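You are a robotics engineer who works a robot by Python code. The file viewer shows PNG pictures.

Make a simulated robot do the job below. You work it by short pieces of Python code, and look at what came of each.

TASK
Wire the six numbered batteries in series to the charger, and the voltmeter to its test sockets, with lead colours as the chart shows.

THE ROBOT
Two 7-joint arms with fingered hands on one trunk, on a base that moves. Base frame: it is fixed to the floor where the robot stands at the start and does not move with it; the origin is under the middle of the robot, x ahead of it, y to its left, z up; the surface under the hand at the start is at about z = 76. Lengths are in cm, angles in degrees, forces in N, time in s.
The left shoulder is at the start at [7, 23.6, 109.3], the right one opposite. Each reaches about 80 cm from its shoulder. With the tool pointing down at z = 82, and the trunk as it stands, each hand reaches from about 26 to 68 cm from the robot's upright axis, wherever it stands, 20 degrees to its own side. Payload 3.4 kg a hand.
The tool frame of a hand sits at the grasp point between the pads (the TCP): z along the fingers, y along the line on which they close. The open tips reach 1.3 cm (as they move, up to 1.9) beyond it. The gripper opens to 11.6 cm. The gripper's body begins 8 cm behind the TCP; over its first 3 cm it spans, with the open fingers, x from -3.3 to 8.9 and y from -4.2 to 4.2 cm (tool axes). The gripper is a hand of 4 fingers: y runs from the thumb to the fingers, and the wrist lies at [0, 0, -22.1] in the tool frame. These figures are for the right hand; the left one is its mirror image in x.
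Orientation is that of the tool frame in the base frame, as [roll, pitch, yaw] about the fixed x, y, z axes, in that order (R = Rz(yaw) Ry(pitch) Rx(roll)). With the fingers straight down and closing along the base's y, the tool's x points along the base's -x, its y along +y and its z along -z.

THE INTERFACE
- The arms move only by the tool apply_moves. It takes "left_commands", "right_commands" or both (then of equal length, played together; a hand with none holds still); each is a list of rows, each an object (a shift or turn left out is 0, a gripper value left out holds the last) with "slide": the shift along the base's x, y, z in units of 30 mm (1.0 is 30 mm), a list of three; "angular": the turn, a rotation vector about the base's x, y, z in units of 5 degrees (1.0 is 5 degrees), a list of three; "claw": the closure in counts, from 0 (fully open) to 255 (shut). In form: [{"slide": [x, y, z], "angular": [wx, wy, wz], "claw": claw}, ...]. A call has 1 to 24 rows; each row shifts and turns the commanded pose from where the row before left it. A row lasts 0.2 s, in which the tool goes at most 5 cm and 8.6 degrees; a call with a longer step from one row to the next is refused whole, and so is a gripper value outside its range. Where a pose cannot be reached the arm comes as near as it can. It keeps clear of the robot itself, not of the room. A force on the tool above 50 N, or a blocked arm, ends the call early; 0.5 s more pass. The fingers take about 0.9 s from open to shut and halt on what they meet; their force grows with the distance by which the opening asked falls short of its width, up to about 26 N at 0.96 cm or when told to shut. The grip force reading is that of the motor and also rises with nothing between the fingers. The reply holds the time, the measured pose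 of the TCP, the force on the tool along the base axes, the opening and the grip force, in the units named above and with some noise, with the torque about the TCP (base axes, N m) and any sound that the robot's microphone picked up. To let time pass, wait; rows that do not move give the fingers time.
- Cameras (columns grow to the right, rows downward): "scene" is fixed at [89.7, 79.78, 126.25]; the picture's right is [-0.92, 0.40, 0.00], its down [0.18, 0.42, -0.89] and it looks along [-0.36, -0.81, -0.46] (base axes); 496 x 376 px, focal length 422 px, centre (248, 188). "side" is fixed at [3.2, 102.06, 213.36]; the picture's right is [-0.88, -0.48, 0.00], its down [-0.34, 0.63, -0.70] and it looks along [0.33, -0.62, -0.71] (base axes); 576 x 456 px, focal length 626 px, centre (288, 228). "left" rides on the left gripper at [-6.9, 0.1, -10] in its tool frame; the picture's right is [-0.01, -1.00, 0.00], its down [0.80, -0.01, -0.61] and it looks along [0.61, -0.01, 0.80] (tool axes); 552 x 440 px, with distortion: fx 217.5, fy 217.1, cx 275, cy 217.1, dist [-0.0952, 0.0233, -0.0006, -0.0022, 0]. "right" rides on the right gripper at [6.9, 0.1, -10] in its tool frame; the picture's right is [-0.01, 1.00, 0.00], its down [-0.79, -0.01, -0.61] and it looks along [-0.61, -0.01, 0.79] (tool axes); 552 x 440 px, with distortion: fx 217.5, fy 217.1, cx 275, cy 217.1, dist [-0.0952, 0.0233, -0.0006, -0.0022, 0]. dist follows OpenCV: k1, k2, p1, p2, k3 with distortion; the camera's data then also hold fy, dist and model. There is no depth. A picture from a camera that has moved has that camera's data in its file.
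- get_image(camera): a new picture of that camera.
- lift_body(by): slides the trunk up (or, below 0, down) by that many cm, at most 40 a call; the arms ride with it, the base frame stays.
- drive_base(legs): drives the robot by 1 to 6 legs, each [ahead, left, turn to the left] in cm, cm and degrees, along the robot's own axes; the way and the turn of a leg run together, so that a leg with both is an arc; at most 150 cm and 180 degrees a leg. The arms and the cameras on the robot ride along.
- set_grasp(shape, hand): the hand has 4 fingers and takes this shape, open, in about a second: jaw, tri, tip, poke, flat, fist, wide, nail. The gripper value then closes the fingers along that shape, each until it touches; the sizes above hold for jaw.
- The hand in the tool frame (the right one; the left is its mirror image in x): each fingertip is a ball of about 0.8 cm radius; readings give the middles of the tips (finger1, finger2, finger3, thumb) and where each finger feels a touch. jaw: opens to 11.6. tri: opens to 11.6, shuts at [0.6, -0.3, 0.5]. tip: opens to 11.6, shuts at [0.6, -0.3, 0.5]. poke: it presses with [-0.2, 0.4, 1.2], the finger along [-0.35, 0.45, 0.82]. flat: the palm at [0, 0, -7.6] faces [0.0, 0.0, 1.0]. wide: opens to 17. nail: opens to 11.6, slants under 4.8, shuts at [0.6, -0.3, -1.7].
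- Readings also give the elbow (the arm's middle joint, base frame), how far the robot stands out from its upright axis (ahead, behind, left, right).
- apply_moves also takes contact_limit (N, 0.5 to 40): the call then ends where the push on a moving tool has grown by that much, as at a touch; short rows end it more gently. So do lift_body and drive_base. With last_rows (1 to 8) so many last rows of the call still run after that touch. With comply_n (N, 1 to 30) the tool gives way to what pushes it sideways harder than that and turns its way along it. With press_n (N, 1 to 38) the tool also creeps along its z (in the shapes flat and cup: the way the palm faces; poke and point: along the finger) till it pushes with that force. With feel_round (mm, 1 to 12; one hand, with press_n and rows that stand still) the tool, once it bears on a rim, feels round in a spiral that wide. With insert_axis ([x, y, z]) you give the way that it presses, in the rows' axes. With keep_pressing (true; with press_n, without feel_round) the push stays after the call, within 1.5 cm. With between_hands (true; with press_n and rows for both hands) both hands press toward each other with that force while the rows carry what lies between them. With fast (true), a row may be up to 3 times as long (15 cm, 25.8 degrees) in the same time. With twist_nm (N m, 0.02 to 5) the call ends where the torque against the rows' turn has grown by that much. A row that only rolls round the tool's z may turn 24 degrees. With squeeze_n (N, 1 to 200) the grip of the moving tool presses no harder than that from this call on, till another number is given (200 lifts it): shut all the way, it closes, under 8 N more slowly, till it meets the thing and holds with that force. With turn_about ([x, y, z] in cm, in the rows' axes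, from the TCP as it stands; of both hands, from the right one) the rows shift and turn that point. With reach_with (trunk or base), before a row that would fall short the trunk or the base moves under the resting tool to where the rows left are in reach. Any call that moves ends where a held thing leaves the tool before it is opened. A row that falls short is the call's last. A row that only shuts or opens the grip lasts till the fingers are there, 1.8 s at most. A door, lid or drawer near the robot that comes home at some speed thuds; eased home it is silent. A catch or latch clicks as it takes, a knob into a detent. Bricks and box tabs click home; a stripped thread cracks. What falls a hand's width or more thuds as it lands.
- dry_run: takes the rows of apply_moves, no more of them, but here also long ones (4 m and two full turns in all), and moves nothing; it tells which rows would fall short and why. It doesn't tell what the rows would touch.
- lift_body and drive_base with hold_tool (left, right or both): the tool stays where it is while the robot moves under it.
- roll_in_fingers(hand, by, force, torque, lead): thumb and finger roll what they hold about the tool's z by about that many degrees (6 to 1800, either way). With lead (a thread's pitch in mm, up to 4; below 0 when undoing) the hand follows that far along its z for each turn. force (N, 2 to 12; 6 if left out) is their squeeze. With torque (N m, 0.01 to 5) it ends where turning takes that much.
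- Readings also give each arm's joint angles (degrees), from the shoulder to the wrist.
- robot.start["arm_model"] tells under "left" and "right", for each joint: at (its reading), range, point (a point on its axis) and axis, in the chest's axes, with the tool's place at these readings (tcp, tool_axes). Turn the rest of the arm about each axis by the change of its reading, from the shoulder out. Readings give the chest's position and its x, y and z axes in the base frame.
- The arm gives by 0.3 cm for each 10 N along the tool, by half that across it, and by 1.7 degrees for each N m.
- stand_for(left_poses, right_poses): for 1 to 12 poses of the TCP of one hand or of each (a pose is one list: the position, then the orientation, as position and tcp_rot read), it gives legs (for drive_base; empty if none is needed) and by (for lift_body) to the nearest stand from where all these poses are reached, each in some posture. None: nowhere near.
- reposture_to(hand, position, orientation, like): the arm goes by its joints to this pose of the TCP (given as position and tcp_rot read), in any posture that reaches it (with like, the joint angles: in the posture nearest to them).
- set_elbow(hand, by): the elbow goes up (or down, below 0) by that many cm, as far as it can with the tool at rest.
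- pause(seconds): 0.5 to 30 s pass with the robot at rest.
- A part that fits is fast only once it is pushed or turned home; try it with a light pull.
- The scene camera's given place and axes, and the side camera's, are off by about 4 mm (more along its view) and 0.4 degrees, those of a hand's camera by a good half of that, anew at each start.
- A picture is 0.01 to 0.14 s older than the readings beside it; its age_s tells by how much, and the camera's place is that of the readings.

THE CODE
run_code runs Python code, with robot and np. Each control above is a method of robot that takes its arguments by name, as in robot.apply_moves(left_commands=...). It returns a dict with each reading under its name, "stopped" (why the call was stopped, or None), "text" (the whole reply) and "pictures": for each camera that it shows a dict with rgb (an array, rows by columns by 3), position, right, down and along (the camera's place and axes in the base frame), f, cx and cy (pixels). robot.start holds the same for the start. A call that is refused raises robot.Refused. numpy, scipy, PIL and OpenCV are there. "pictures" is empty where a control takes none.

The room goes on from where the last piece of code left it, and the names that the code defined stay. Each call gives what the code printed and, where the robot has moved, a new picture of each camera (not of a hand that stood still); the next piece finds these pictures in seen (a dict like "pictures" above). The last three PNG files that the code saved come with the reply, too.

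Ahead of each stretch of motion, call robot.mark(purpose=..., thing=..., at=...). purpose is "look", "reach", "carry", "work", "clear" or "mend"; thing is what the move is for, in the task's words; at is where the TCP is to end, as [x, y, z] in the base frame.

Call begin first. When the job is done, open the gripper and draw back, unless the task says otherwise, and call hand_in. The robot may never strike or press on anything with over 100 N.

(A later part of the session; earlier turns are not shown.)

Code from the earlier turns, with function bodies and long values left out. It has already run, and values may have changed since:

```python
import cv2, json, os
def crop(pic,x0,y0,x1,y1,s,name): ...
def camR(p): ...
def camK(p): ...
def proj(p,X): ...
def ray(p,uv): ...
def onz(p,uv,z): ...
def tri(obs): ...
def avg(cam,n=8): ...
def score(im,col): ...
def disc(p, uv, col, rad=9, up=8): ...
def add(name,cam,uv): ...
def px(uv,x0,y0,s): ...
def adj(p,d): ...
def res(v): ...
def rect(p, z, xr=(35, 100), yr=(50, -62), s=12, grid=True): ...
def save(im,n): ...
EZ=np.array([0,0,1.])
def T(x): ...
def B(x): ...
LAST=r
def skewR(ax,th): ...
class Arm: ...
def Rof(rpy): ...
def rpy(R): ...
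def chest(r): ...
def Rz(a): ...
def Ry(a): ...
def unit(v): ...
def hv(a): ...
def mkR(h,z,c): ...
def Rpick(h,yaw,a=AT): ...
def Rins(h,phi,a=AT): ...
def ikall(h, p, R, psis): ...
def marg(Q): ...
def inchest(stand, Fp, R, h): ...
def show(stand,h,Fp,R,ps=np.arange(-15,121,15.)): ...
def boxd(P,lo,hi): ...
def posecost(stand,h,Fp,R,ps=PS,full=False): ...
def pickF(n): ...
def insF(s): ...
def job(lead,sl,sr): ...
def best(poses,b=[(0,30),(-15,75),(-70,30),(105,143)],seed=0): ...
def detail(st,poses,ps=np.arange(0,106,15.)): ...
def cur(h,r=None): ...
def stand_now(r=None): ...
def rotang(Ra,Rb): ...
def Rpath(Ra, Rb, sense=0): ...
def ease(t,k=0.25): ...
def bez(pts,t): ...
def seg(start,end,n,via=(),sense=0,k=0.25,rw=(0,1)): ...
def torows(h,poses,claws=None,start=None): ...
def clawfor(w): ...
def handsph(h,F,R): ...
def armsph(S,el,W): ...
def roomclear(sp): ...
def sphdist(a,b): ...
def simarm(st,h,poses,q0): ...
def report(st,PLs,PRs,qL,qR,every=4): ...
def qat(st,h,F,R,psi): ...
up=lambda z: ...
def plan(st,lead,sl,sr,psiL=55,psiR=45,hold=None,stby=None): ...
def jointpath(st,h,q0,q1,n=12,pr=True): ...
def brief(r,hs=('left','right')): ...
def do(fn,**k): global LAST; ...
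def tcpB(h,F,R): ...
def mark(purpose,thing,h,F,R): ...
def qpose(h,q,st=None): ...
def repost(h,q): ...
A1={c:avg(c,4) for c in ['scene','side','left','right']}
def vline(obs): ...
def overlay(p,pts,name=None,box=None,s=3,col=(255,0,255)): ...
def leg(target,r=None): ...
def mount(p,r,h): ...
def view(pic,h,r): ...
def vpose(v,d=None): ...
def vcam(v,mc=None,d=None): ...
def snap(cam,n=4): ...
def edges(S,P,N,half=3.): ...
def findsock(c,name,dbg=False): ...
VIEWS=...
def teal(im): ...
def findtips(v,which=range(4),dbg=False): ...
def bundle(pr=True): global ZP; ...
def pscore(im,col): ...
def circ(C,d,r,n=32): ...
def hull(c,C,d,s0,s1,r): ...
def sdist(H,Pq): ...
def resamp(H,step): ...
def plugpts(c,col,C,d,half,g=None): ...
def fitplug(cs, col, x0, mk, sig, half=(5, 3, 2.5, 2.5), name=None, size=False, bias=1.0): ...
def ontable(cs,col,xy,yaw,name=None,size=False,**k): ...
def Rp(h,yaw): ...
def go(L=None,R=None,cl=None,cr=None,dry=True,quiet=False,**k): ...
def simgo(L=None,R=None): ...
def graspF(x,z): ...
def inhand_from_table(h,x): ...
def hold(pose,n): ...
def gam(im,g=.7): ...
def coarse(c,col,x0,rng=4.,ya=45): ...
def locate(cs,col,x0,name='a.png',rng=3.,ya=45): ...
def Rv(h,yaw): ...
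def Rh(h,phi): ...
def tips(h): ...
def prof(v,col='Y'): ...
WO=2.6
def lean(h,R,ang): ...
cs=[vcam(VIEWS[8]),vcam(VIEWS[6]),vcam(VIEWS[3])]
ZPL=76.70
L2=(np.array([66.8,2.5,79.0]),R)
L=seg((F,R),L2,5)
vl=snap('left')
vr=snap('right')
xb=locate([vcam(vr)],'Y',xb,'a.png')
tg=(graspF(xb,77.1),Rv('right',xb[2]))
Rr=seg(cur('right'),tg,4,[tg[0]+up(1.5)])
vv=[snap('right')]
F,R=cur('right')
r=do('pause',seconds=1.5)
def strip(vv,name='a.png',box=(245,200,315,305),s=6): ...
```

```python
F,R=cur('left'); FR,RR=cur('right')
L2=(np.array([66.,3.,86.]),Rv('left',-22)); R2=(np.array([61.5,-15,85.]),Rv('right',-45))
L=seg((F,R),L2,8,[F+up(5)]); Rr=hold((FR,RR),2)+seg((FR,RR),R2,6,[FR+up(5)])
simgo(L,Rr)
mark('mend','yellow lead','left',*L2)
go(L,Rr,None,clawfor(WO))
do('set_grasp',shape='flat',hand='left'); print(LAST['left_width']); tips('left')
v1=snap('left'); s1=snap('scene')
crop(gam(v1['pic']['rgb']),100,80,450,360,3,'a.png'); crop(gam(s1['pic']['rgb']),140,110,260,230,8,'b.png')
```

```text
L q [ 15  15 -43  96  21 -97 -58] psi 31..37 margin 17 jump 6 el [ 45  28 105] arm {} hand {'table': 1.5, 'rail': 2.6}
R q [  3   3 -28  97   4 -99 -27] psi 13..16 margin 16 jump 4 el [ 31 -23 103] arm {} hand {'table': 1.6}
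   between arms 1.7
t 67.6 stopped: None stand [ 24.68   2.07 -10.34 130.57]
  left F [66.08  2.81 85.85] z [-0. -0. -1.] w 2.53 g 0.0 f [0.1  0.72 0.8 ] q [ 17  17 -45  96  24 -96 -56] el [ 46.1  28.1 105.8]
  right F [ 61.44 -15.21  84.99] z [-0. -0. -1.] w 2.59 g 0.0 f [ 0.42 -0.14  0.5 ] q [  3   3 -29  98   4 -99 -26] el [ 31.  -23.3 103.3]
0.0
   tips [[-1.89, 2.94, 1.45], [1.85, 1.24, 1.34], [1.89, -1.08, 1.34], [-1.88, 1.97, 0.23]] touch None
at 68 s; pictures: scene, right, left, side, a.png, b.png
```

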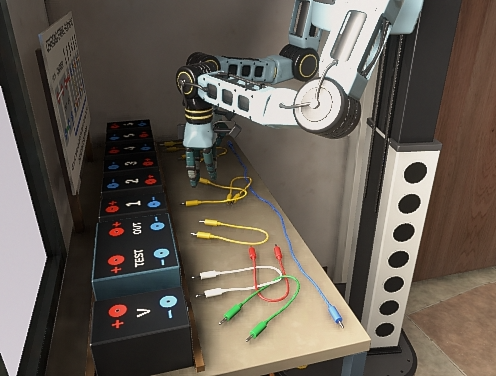

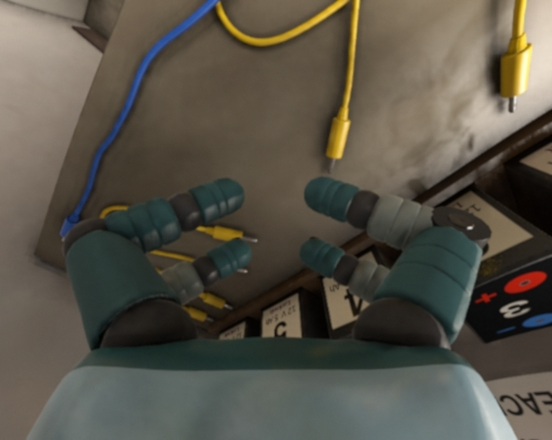

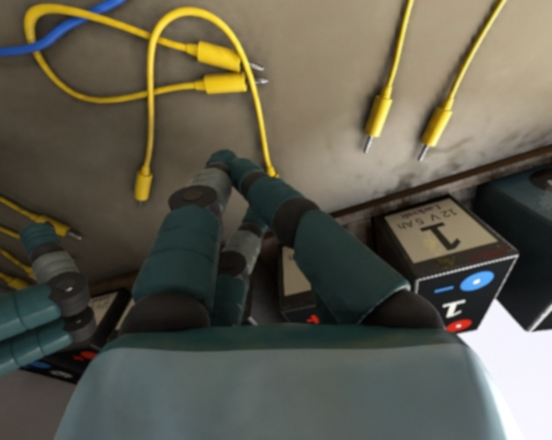

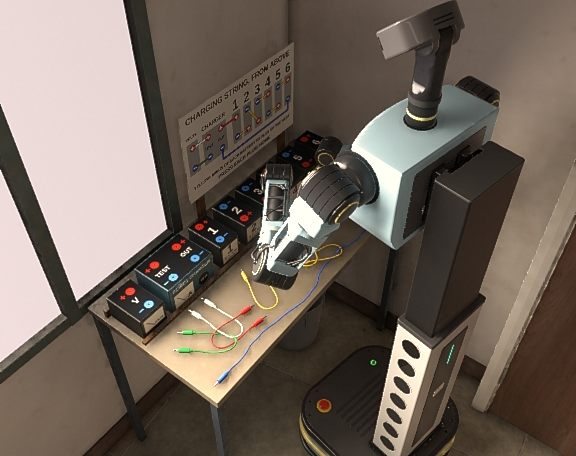

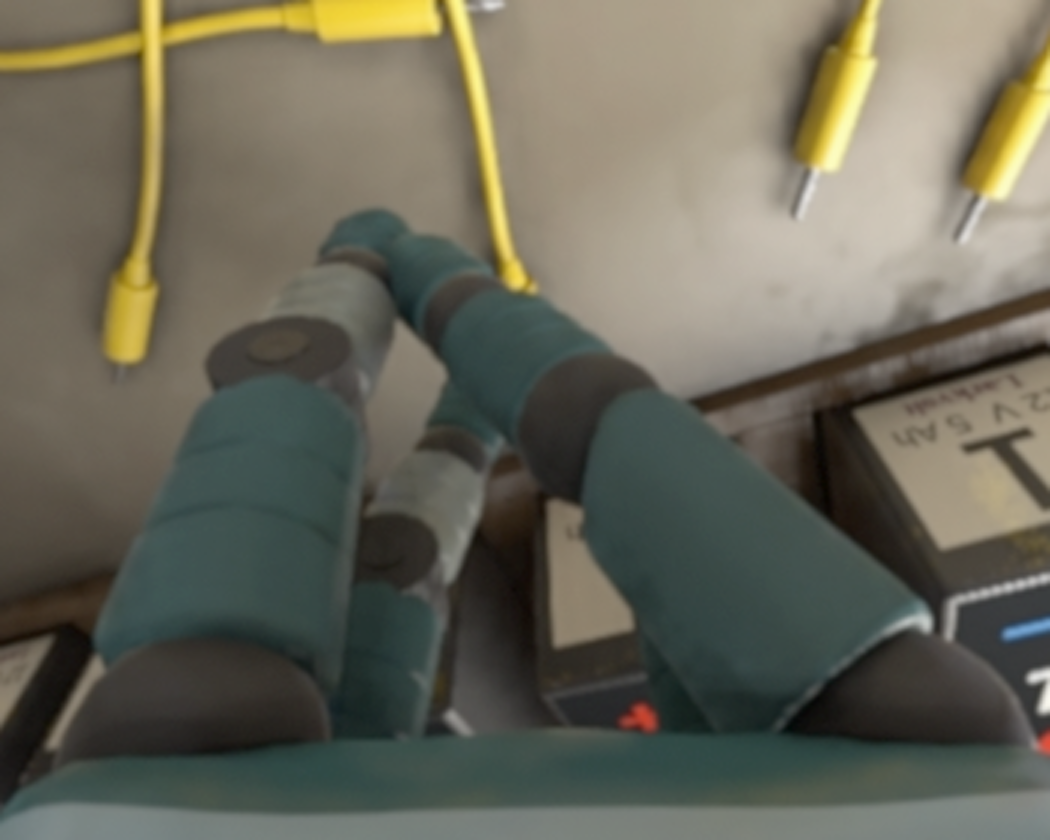

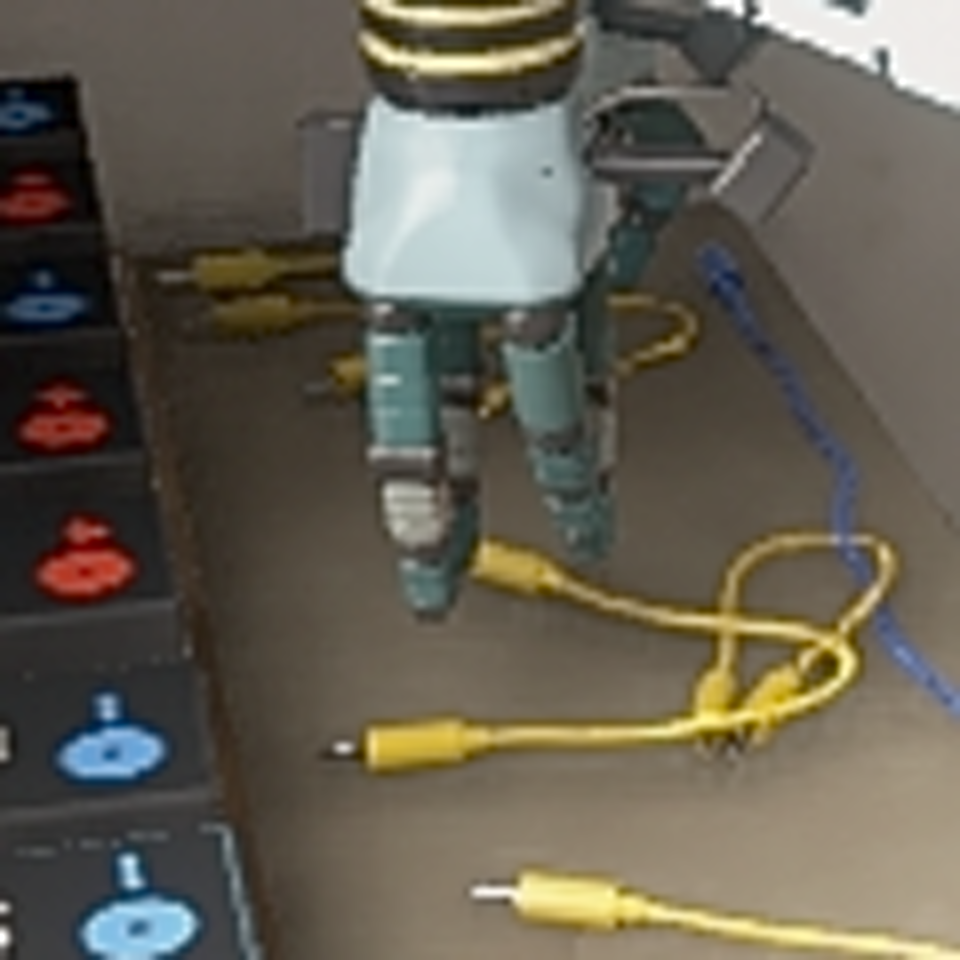

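```python
go(None,None,[255],None); tips('left'); print(LAST['left_shape'],LAST['left_gripper_force'])
v2=snap('left'); s2=snap('scene')
crop(gam(v2['pic']['rgb']),100,80,450,360,3,'a.png'); crop(gam(s2['pic']['rgb']),140,110,260,230,8,'b.png')
```

```text
t 68.8 stopped: None stand [ 24.68   2.07 -10.34 130.57]
  left F [66.06  2.78 85.84] z [-0. -0. -1.] w 0.0 g 0.0 f [-0.13 -0.18  0.14] q [ 17  17 -45  96  24 -96 -56] el [ 46.1  28.1 105.8]
   tips [[-1.87, 3.3, 1.43], [1.9, 1.12, 1.36], [1.93, -1.03, 1.3], [-1.89, 2.27, 0.06]] touch None
flat 0.0
at 69 s; pictures: scene, side, a.png, b.png
```

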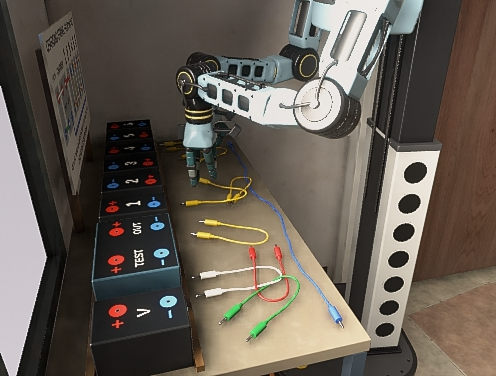

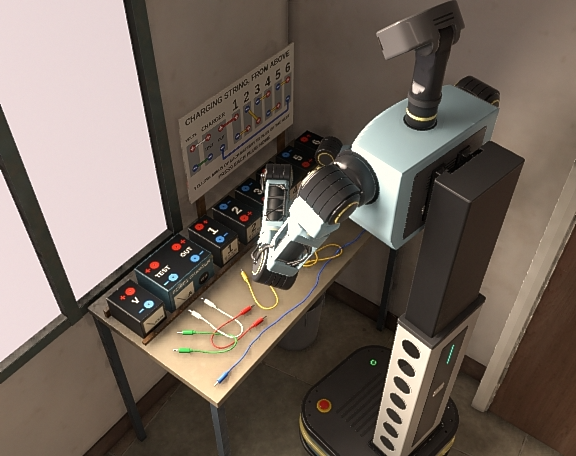

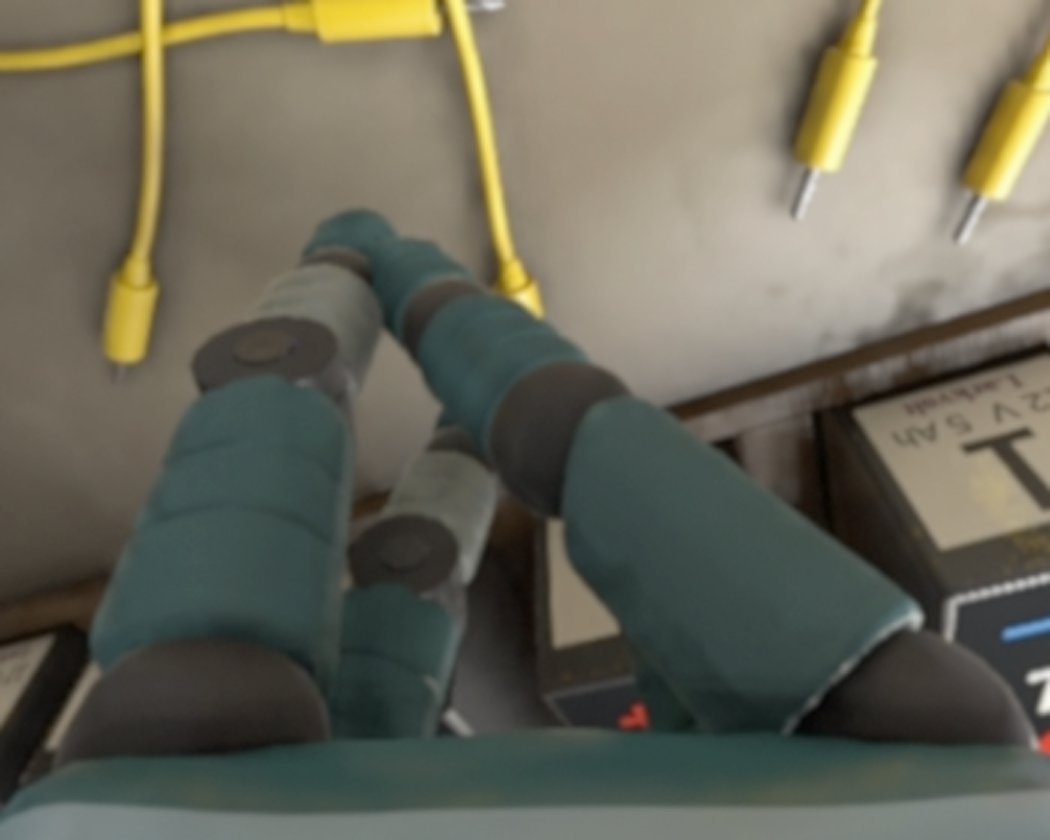

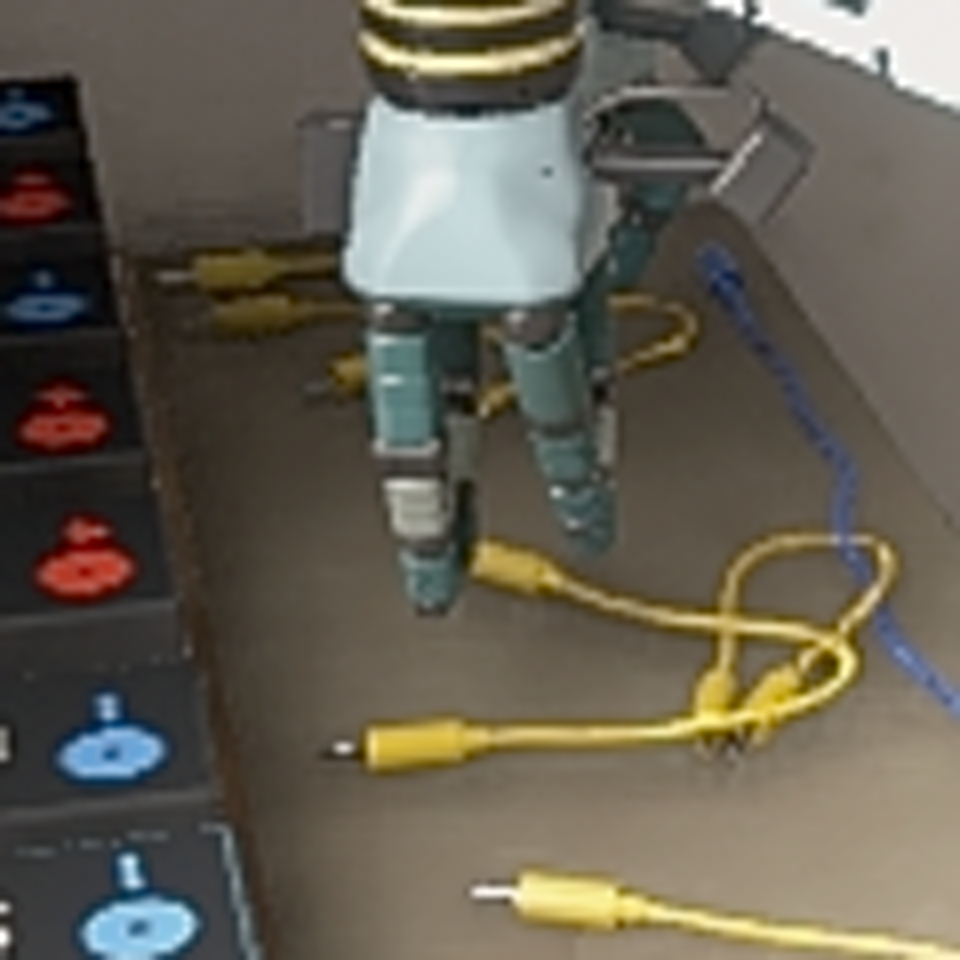

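```python
do('set_grasp',shape='nail',hand='left')
vl=snap('left'); vr=snap('right')
xa=locate([vcam(vl)],'Y',[67,0.5,-5],'a.png',rng=4); xb=locate([vcam(vr)],'Y',xb,'b.png'); print(xa,xb)
```

```text
fit [67.1   2.24 -8.78] bias -0.52 n [76] rms 0.15 
fit [ 62.21  -9.21 -50.33] bias -0.28 n [100] rms 0.13 
[67.1   2.24 -8.78] [ 62.21  -9.21 -50.33]
at 70 s; pictures: scene, left, side, a.png, b.png
```

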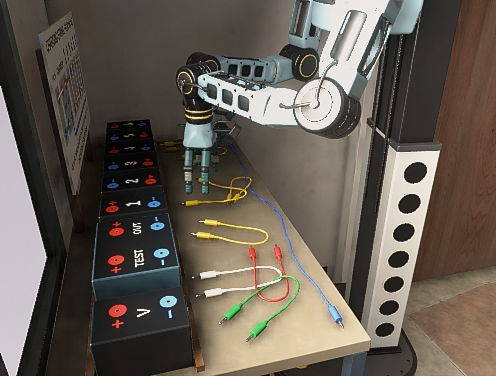

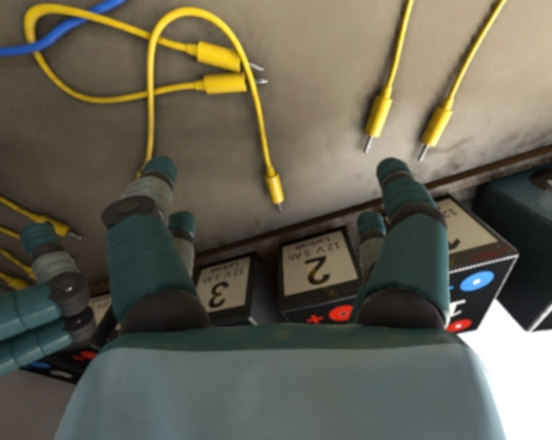

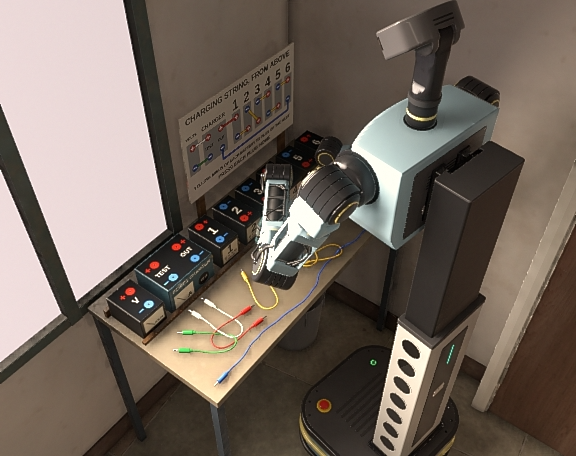

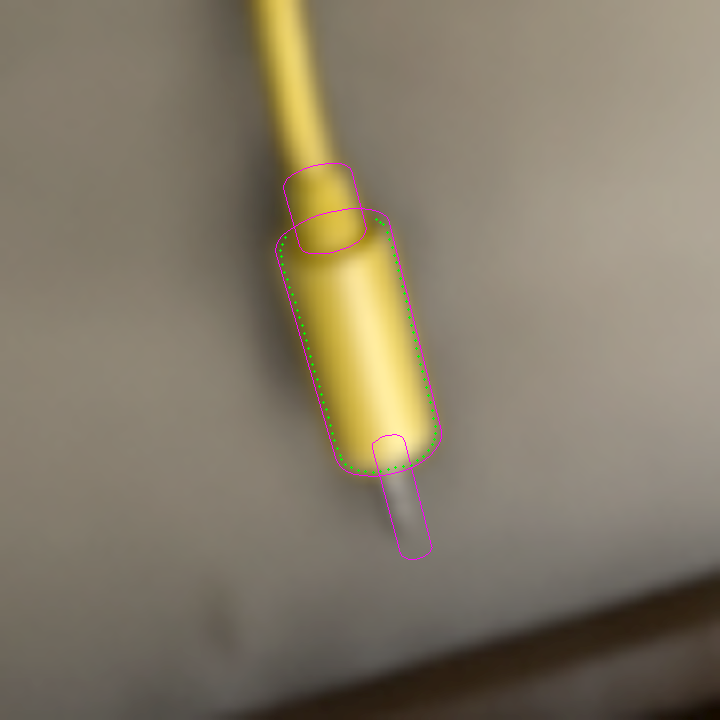

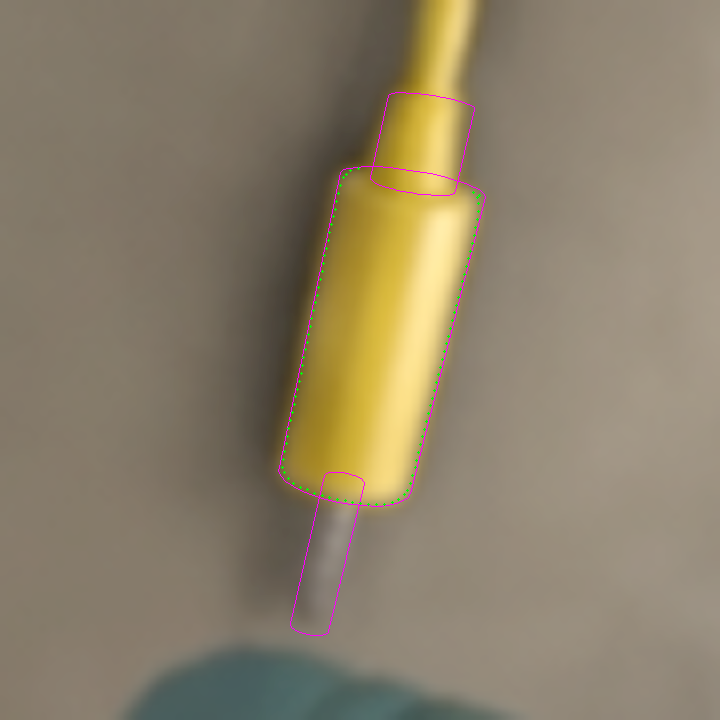

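```python
OFF=2.2; WO=2.2
tg=(graspF(xa,77.2),Rv('left',xa[2]+1.5))
mark('reach','yellow lead','left',*tg)
L=seg(cur('left'),tg,9,[tg[0]+up(6)]); simgo(L)
go(L,None,clawfor(WO))
v0=snap('left'); x=ontable([vcam(v0)],'Y',xa,xa[2]); F,R=cur('left'); print('in hand',R.T@(np.r_[x[:2],ZPL]-F))
r=do('apply_moves',left_commands=[{},{},{},{'claw':255},{'claw':255}],press_n=3,squeeze_n=200); brief(r,['left']); tips('left')
vv=[v0,snap('left')]
F,R=cur('left')
go([(F+up(.7),R),(F+up(1.5),R),(F+up(2.2),R)]); tips('left'); vv.append(snap('left'))
strip(vv,box=(240,150,320,320),s=6)
```

```text
L q [ 13  10 -45  80  16 -82 -46] psi 40..35 margin 19 jump 3 el [ 44  25 104] arm {} hand {'table': 0.4}
R q [  4   3 -28  97   5 -99 -26] psi 17..17 margin 16 jump 0 el [ 31 -23 103] arm {} hand {}
   between arms 4.4
t 72.2 stopped: None stand [ 24.7    2.1  -10.34 130.62]
  left F [64.85  2.73 77.19] z [-0.  0. -1.] w 2.17 g 0.0 f [-0.31 -0.65 -0.1 ] q [ 13  11 -46  80  17 -82 -45] el [ 44.1  26.  104.3]
fit [67.01  2.3  -8.26] bias -0.42 n [88] rms 0.32 
in hand [2.2  0.16 0.49]
t 74.9 stopped: None stand [ 24.66   2.11 -10.34 130.62]
  left F [64.8   2.78 76.98] z [-0.  0. -1.] w 0.0 g 12.0 f [0.07 0.25 1.85] q [ 13  11 -46  80  17 -82 -45] el [ 44.1  26.  104.3]
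    left_touch : [None, [2.05, 0.34, -1.45], [2.01, -0.25, -1.58], None]
   tips [[-1.94, 0.72, -1.73], [1.84, 0.82, -1.67], [1.93, -0.83, -1.68], [-1.92, -0.68, -1.73]] touch [None, [2.05, 0.34, -1.45], [2.01, -0.25, -1.58], None]
t 76.3 stopped: None stand [ 24.7    2.1  -10.34 130.62]
  left F [64.81  2.72 79.09] z [-0.  0. -1.] w 0.0 g 11.5 f [ 0.31  0.65 -0.1 ] q [ 13  12 -45  85  18 -86 -44] el [ 44.2  26.2 104.3]
    left_touch : [None, [2.11, 0.27, -1.57], [2.08, -0.34, -1.77], None]
   tips [[-1.91, 0.82, -1.8], [1.84, 0.82, -1.67], [1.93, -0.83, -1.68], [-1.92, -0.68, -1.73]] touch [None, [2.11, 0.27, -1.57], [2.08, -0.34, -1.77], None]
at 76 s; pictures: scene, left, side, a.png
```

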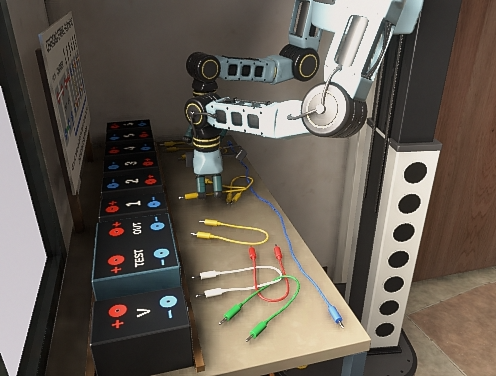

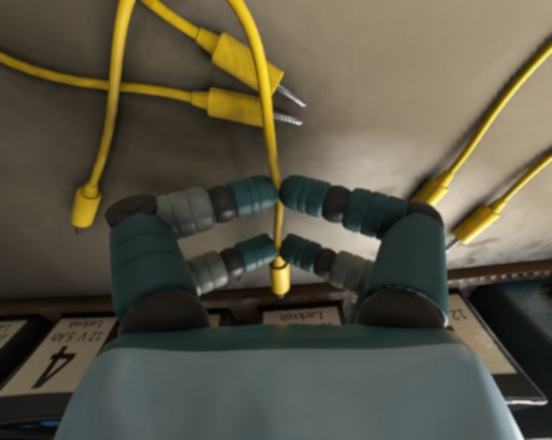

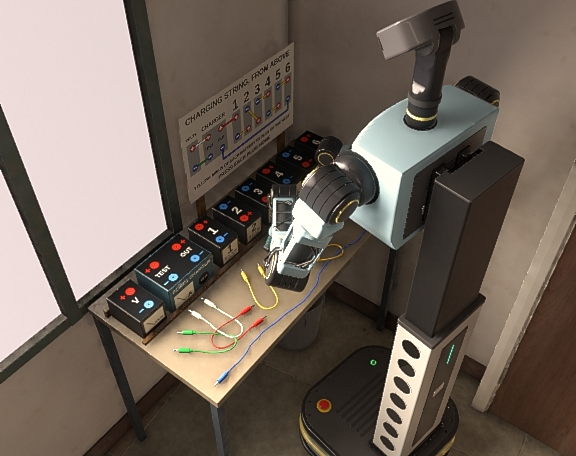

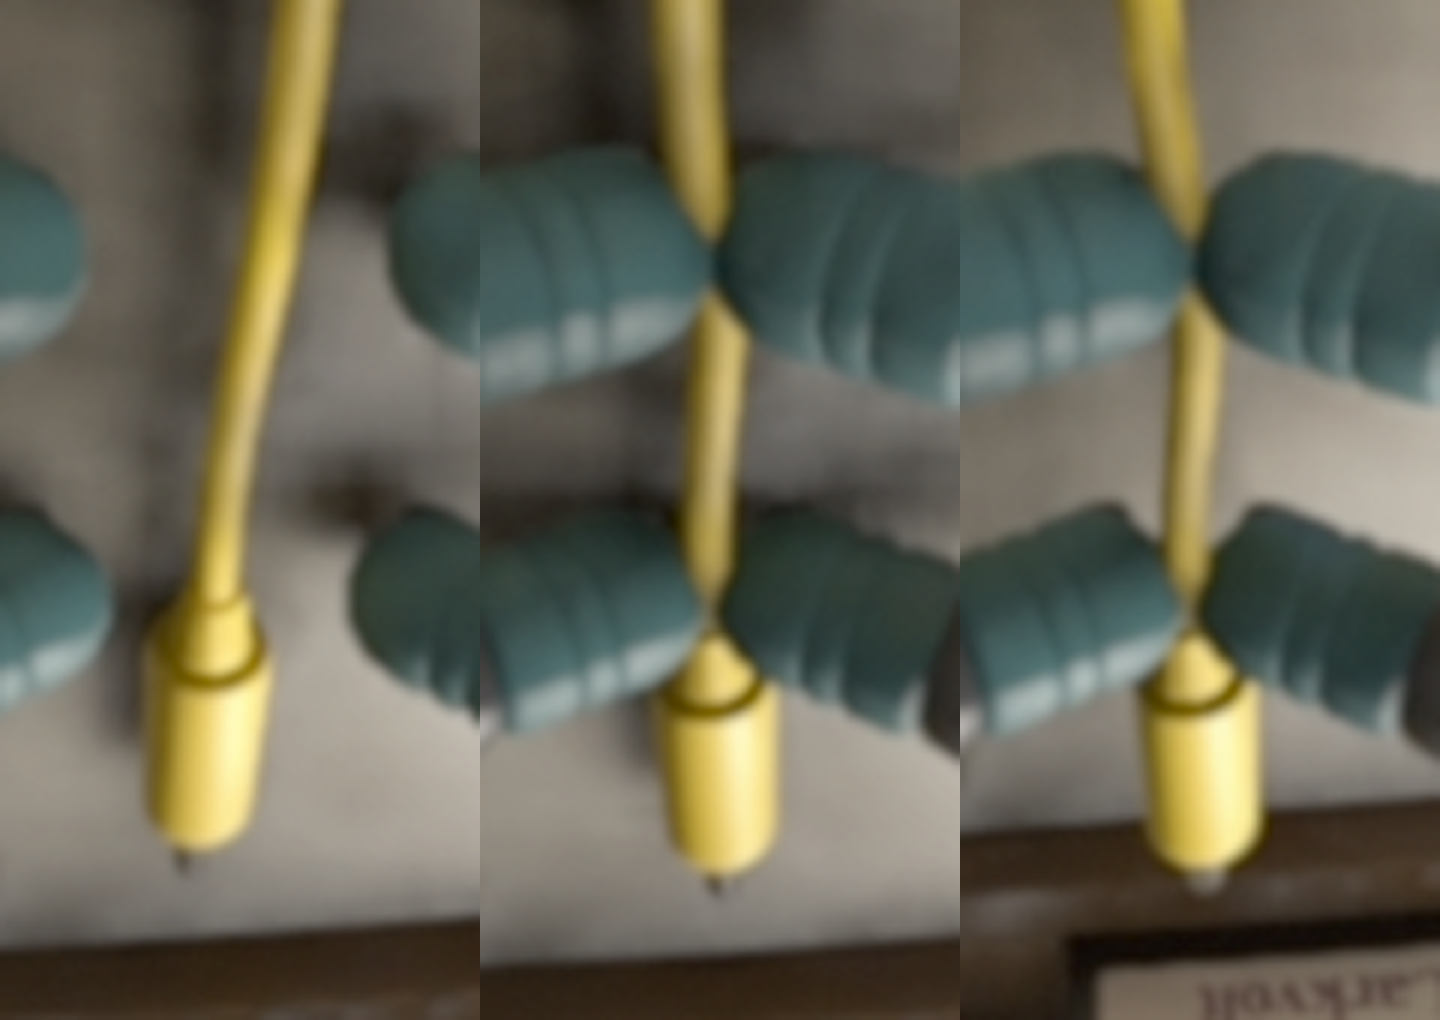

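```python
F,R=cur('left')
tg=(graspF(xb,77.2),Rv('right',xb[2]))
L2=(np.array([66.,3.6,80.5]),lean('left',R,40))
L=seg((F,R),L2,7); Rr=hold(cur('right'),3)+seg(cur('right'),(tg[0]+up(3),tg[1]),7,[tg[0]+up(6)+[0,-2,0]])
simgo(L,Rr+seg(Rr[-1],tg,2))
mark('reach','yellow lead','right',*tg)
go(L,Rr,None,clawfor(WO)); tips('left')
vl=snap('left'); vr=snap('right'); vv.append(vl); strip(vv[1:],'b.png',box=(240,150,320,320),s=6)
xb=locate([vcam(vr)],'Y',xb,'a.png'); print(xb)
```

```text
L q [  2  20 -25  85  59 -65 -78] psi 36..31 margin 30 jump 8 el [ 41  32 105] arm {} hand {'table': 1.9}
R q [  5  -6 -34  75  -3 -83 -15] psi 17..13 margin 15 jump 3 el [ 33 -19 104] arm {} hand {'table': 0.4}
   between arms 1.4
t 78.9 stopped: None stand [ 24.62   2.18 -10.34 130.53]
  left F [66.12  3.72 80.52] z [-0.07 -0.64 -0.76] w 0.0 g 11.7 f [ 0.06 -1.1  -0.8 ] q [  2  22 -27  86  61 -64 -77] el [ 40.7  32.1 105. ]
  right F [60.71 -7.33 80.14] z [ 0.  0. -1.] w 2.21 g 0.1 f [ 0.54 -0.22 -0.3 ] q [  4  -6 -35  83  -3 -89 -15] el [ 31.9 -18.7 104. ]
    left_touch : [None, [2.27, 0.28, -1.65], [2.1, -0.28, -1.72], None]
   tips [[-1.91, 0.82, -1.8], [1.84, 0.82, -1.67], [1.93, -0.83, -1.68], [-1.92, -0.68, -1.73]] touch [None, [2.27, 0.28, -1.65], [2.1, -0.28, -1.72], None]
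fit [ 62.29  -9.18 -50.9 ] bias -0.38 n [76] rms 0.18 
[ 62.29  -9.18 -50.9 ]
at 79 s; pictures: scene, right, left, side, b.png, a.png
```

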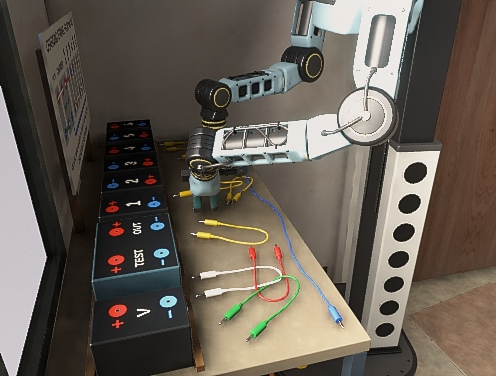

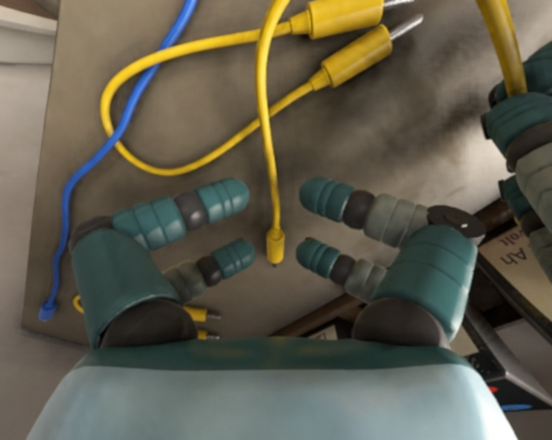

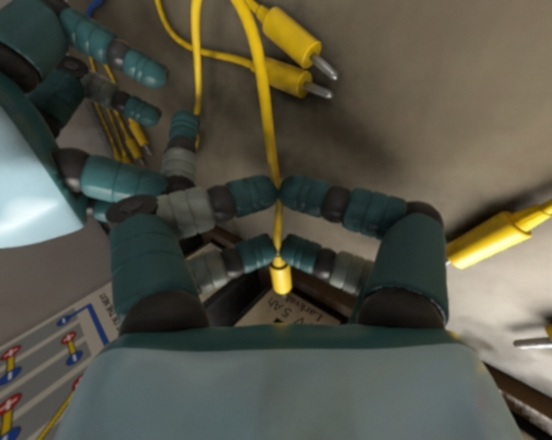

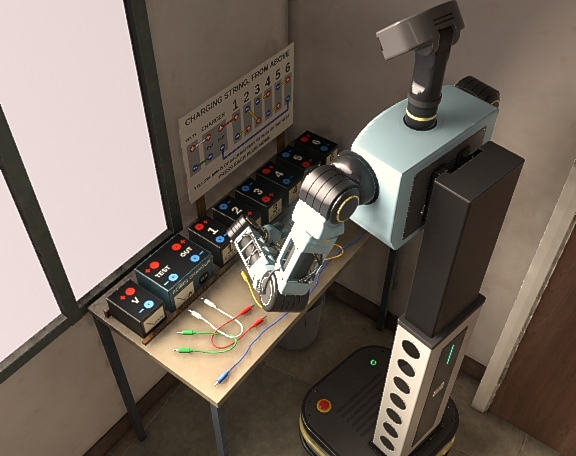

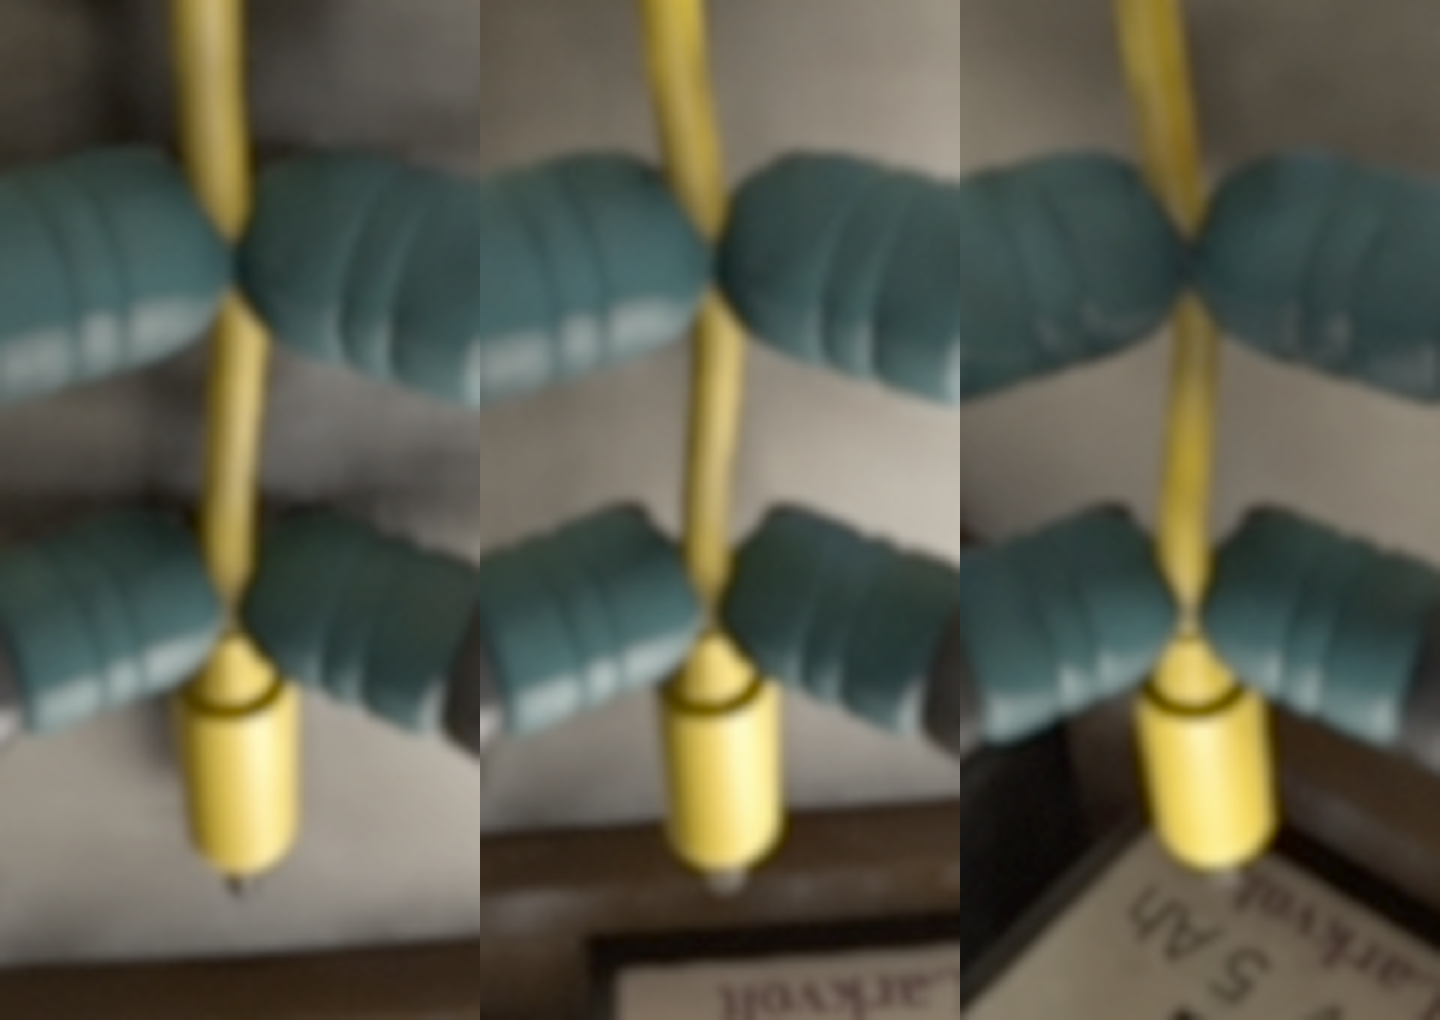

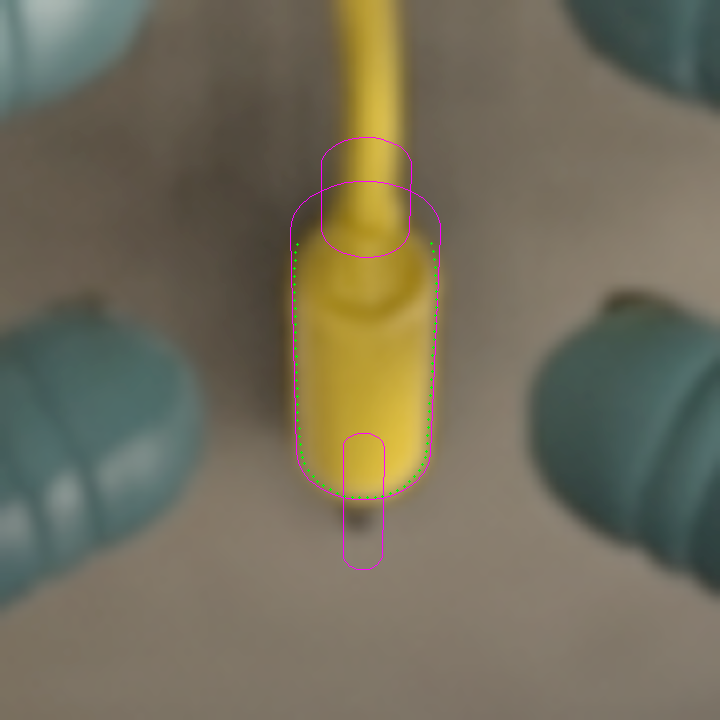

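```python
def tilted(x):
    p=np.radians(x[3]); d=np.cos(p)*hv(x[2])-np.sin(p)*EZ
    zc=ZPL-.65+max(.65*np.cos(p)+1.4*abs(np.sin(p)),.2+2.8*np.sin(p))
    return np.array([x[0],x[1],zc]),d
def ontilt(cs,col,x0,name='a.png',p0=8):
    return fitplug(cs,col,[x0[0],x0[1],x0[2],p0],tilted,np.array([1,1,15.,15]),name=name,half=(5,4,3,2.5,2.5))
x=ontilt([vcam(vr)],'Y',xb); C,d=tilted(x); print(C,d,'neck',C-2.2*d,'cord',C-6*d)
vs=snap('scene'); crop(gam(vs['pic']['rgb']),160,150,270,230,12,'b.png')
crop(gam(vr['pic']['rgb']),200,0,400,300,4.5,'c.png')
```

```text
fit [ 62.27  -9.16 -50.79  14.22] bias -0.47 n [78] rms 0.11 
[62.27 -9.16 77.02] [ 0.61 -0.75 -0.25] neck [60.92 -7.51 77.56] cord [58.59 -4.65 78.5 ]
at 79 s; pictures: a.png, b.png, c.png
```

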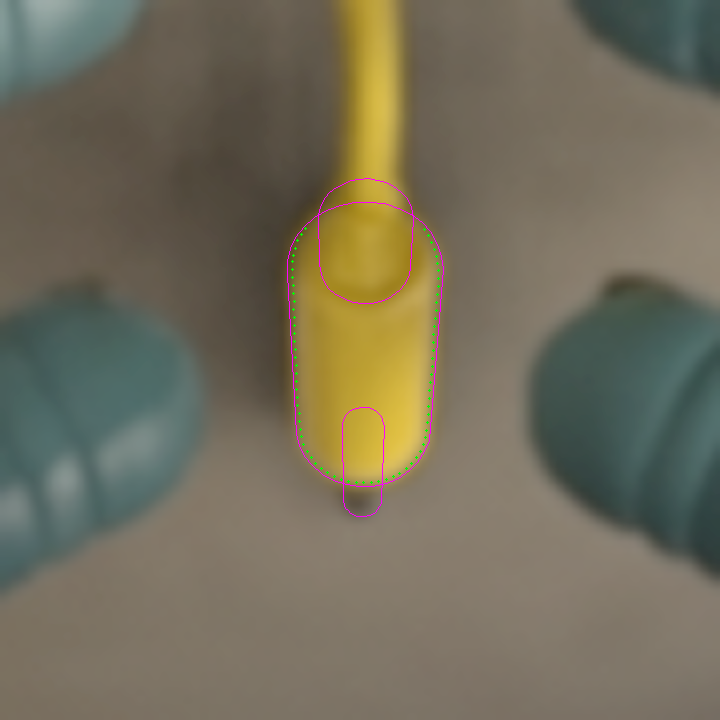

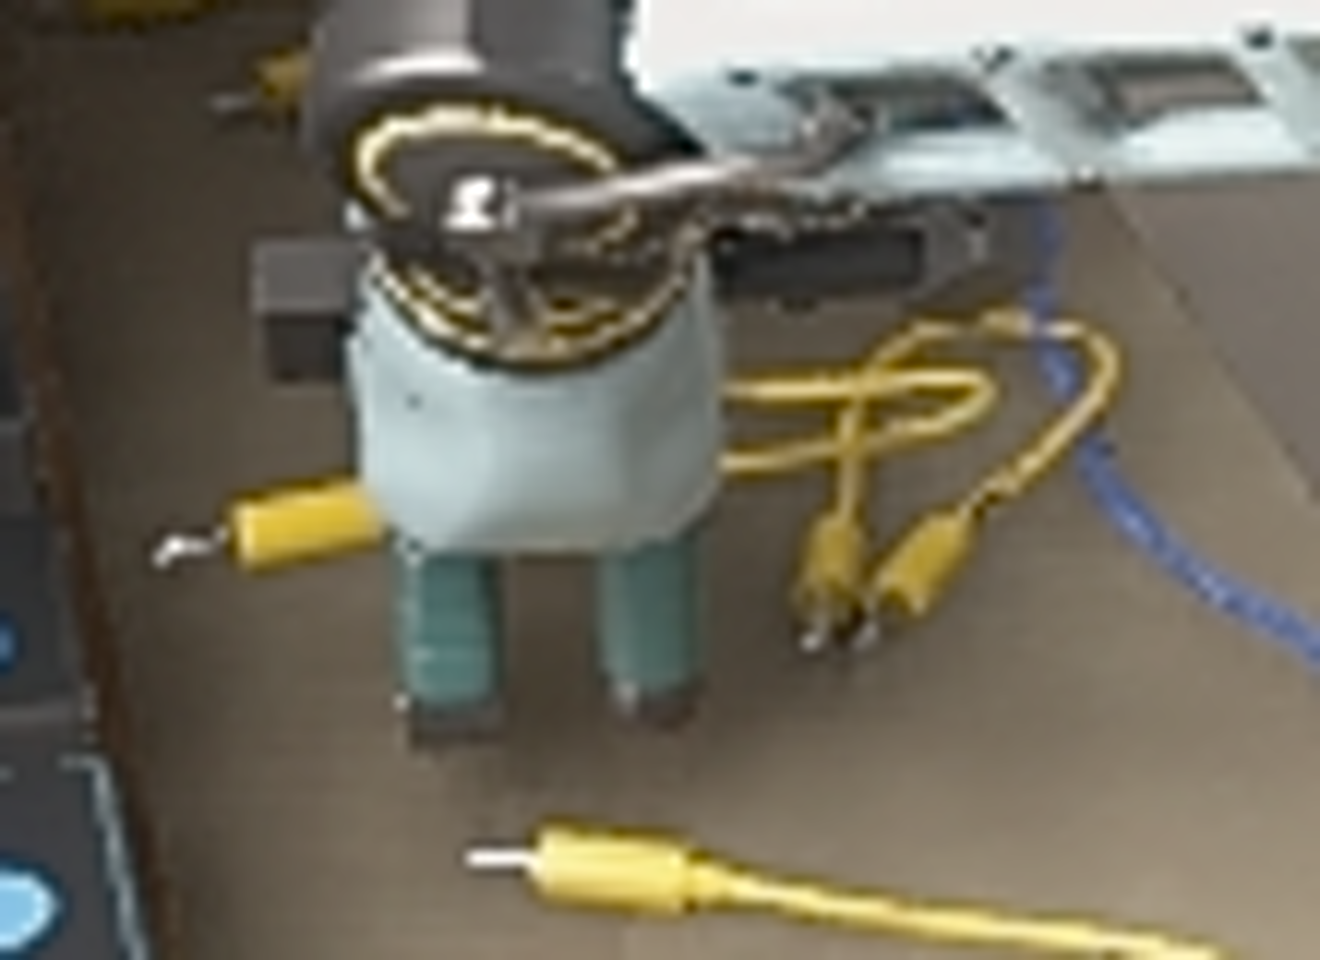

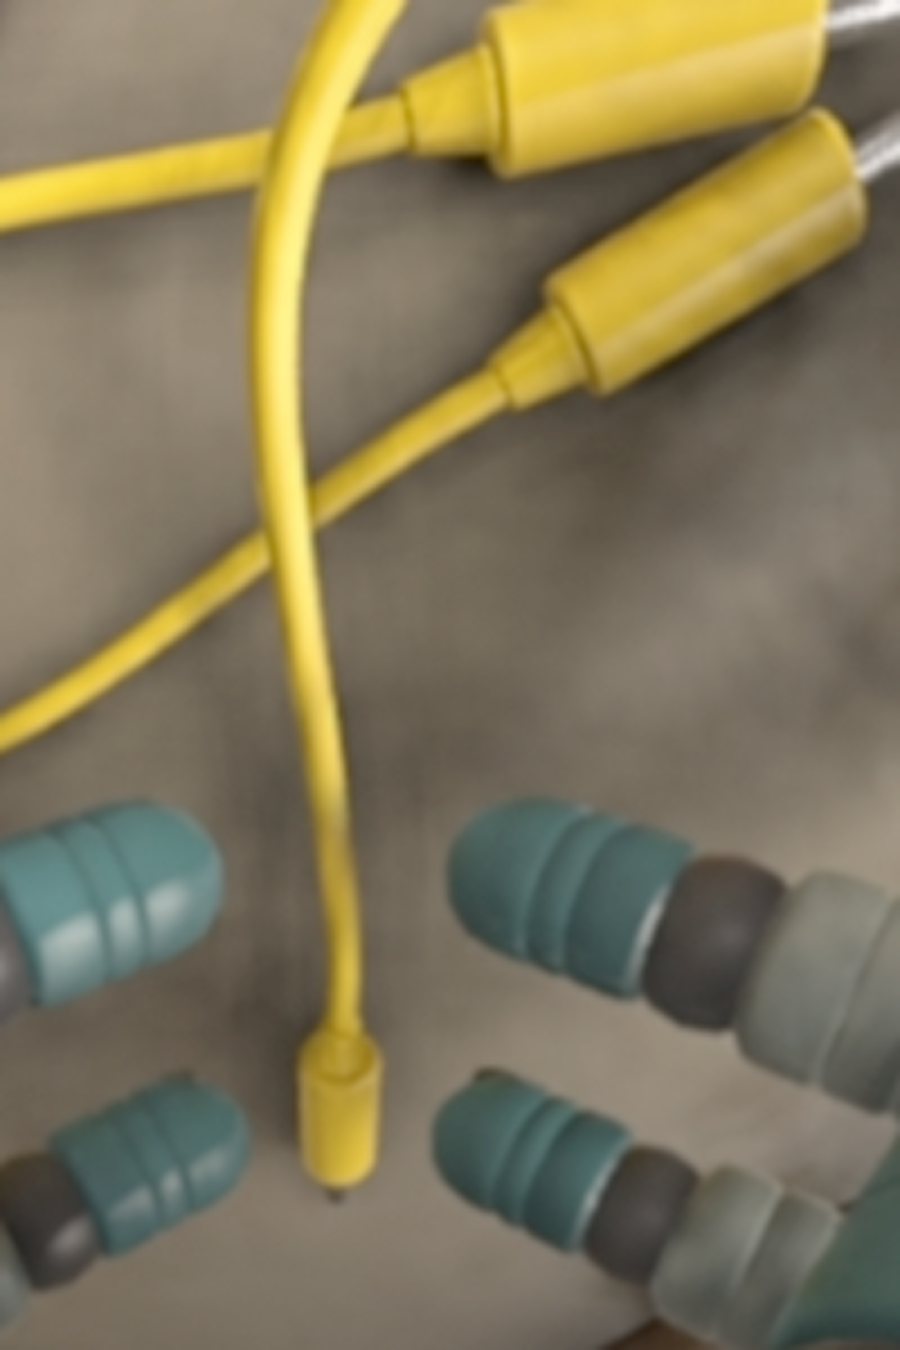

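```python
def Rd(h,d):
    c=-unit(d); z=unit(-EZ-c*(-EZ@c)); return mkR(h,z,c)
def neckpose(h,x,delta=.3,dp=0,dy=0):
    C,d=tilted(x); x2=np.array(x,float); x2[3]+=dp; x2[2]+=dy; R=Rd(h,tilted(x2)[1]); return C-OFF*d-delta*R[:,2],R
tg=neckpose('right',x,.3,.5)
Rr=seg(cur('right'),tg,5,[tg[0]+up(1.5)]); simgo(None,Rr)
mark('reach','yellow lead','right',*tg)
go(None,Rr)
v0=snap('right'); x=ontilt([vcam(v0)],'Y',x,'b.png',x[3]); C,d=tilted(x); F,R=cur('right'); print('in hand',R.T@(C-F),R.T@d)
```

```text
L q [  3  22 -27  85  61 -64 -77] psi 33..33 margin 44 jump 0 el [ 41  32 105] arm {} hand {'table': 1.9}
R q [  9  -7 -26  72  11 -89 -23] psi 13..10 margin 15 jump 3 el [ 35 -19 104] arm {} hand {'table': 1.0}
   between arms 1.5
t 80.2 stopped: None stand [ 24.66   2.17 -10.34 130.53]
  right F [61.13 -7.76 77.97] z [-0.16  0.19 -0.97] w 2.21 g 0.1 f [-0.13  0.18 -0.1 ] q [  9  -7 -26  73  11 -89 -23] el [ 34.6 -18.6 104.2]
    left_touch : [None, [2.17, 0.28, -1.77], [2.05, -0.35, -1.69], None]
fit [ 62.37  -9.21 -51.32  15.14] bias -0.43 n [99] rms 0.08 
in hand [-2.08  0.05  0.42] [-1.   -0.    0.01]
at 80 s; pictures: scene, right, side, b.png
```

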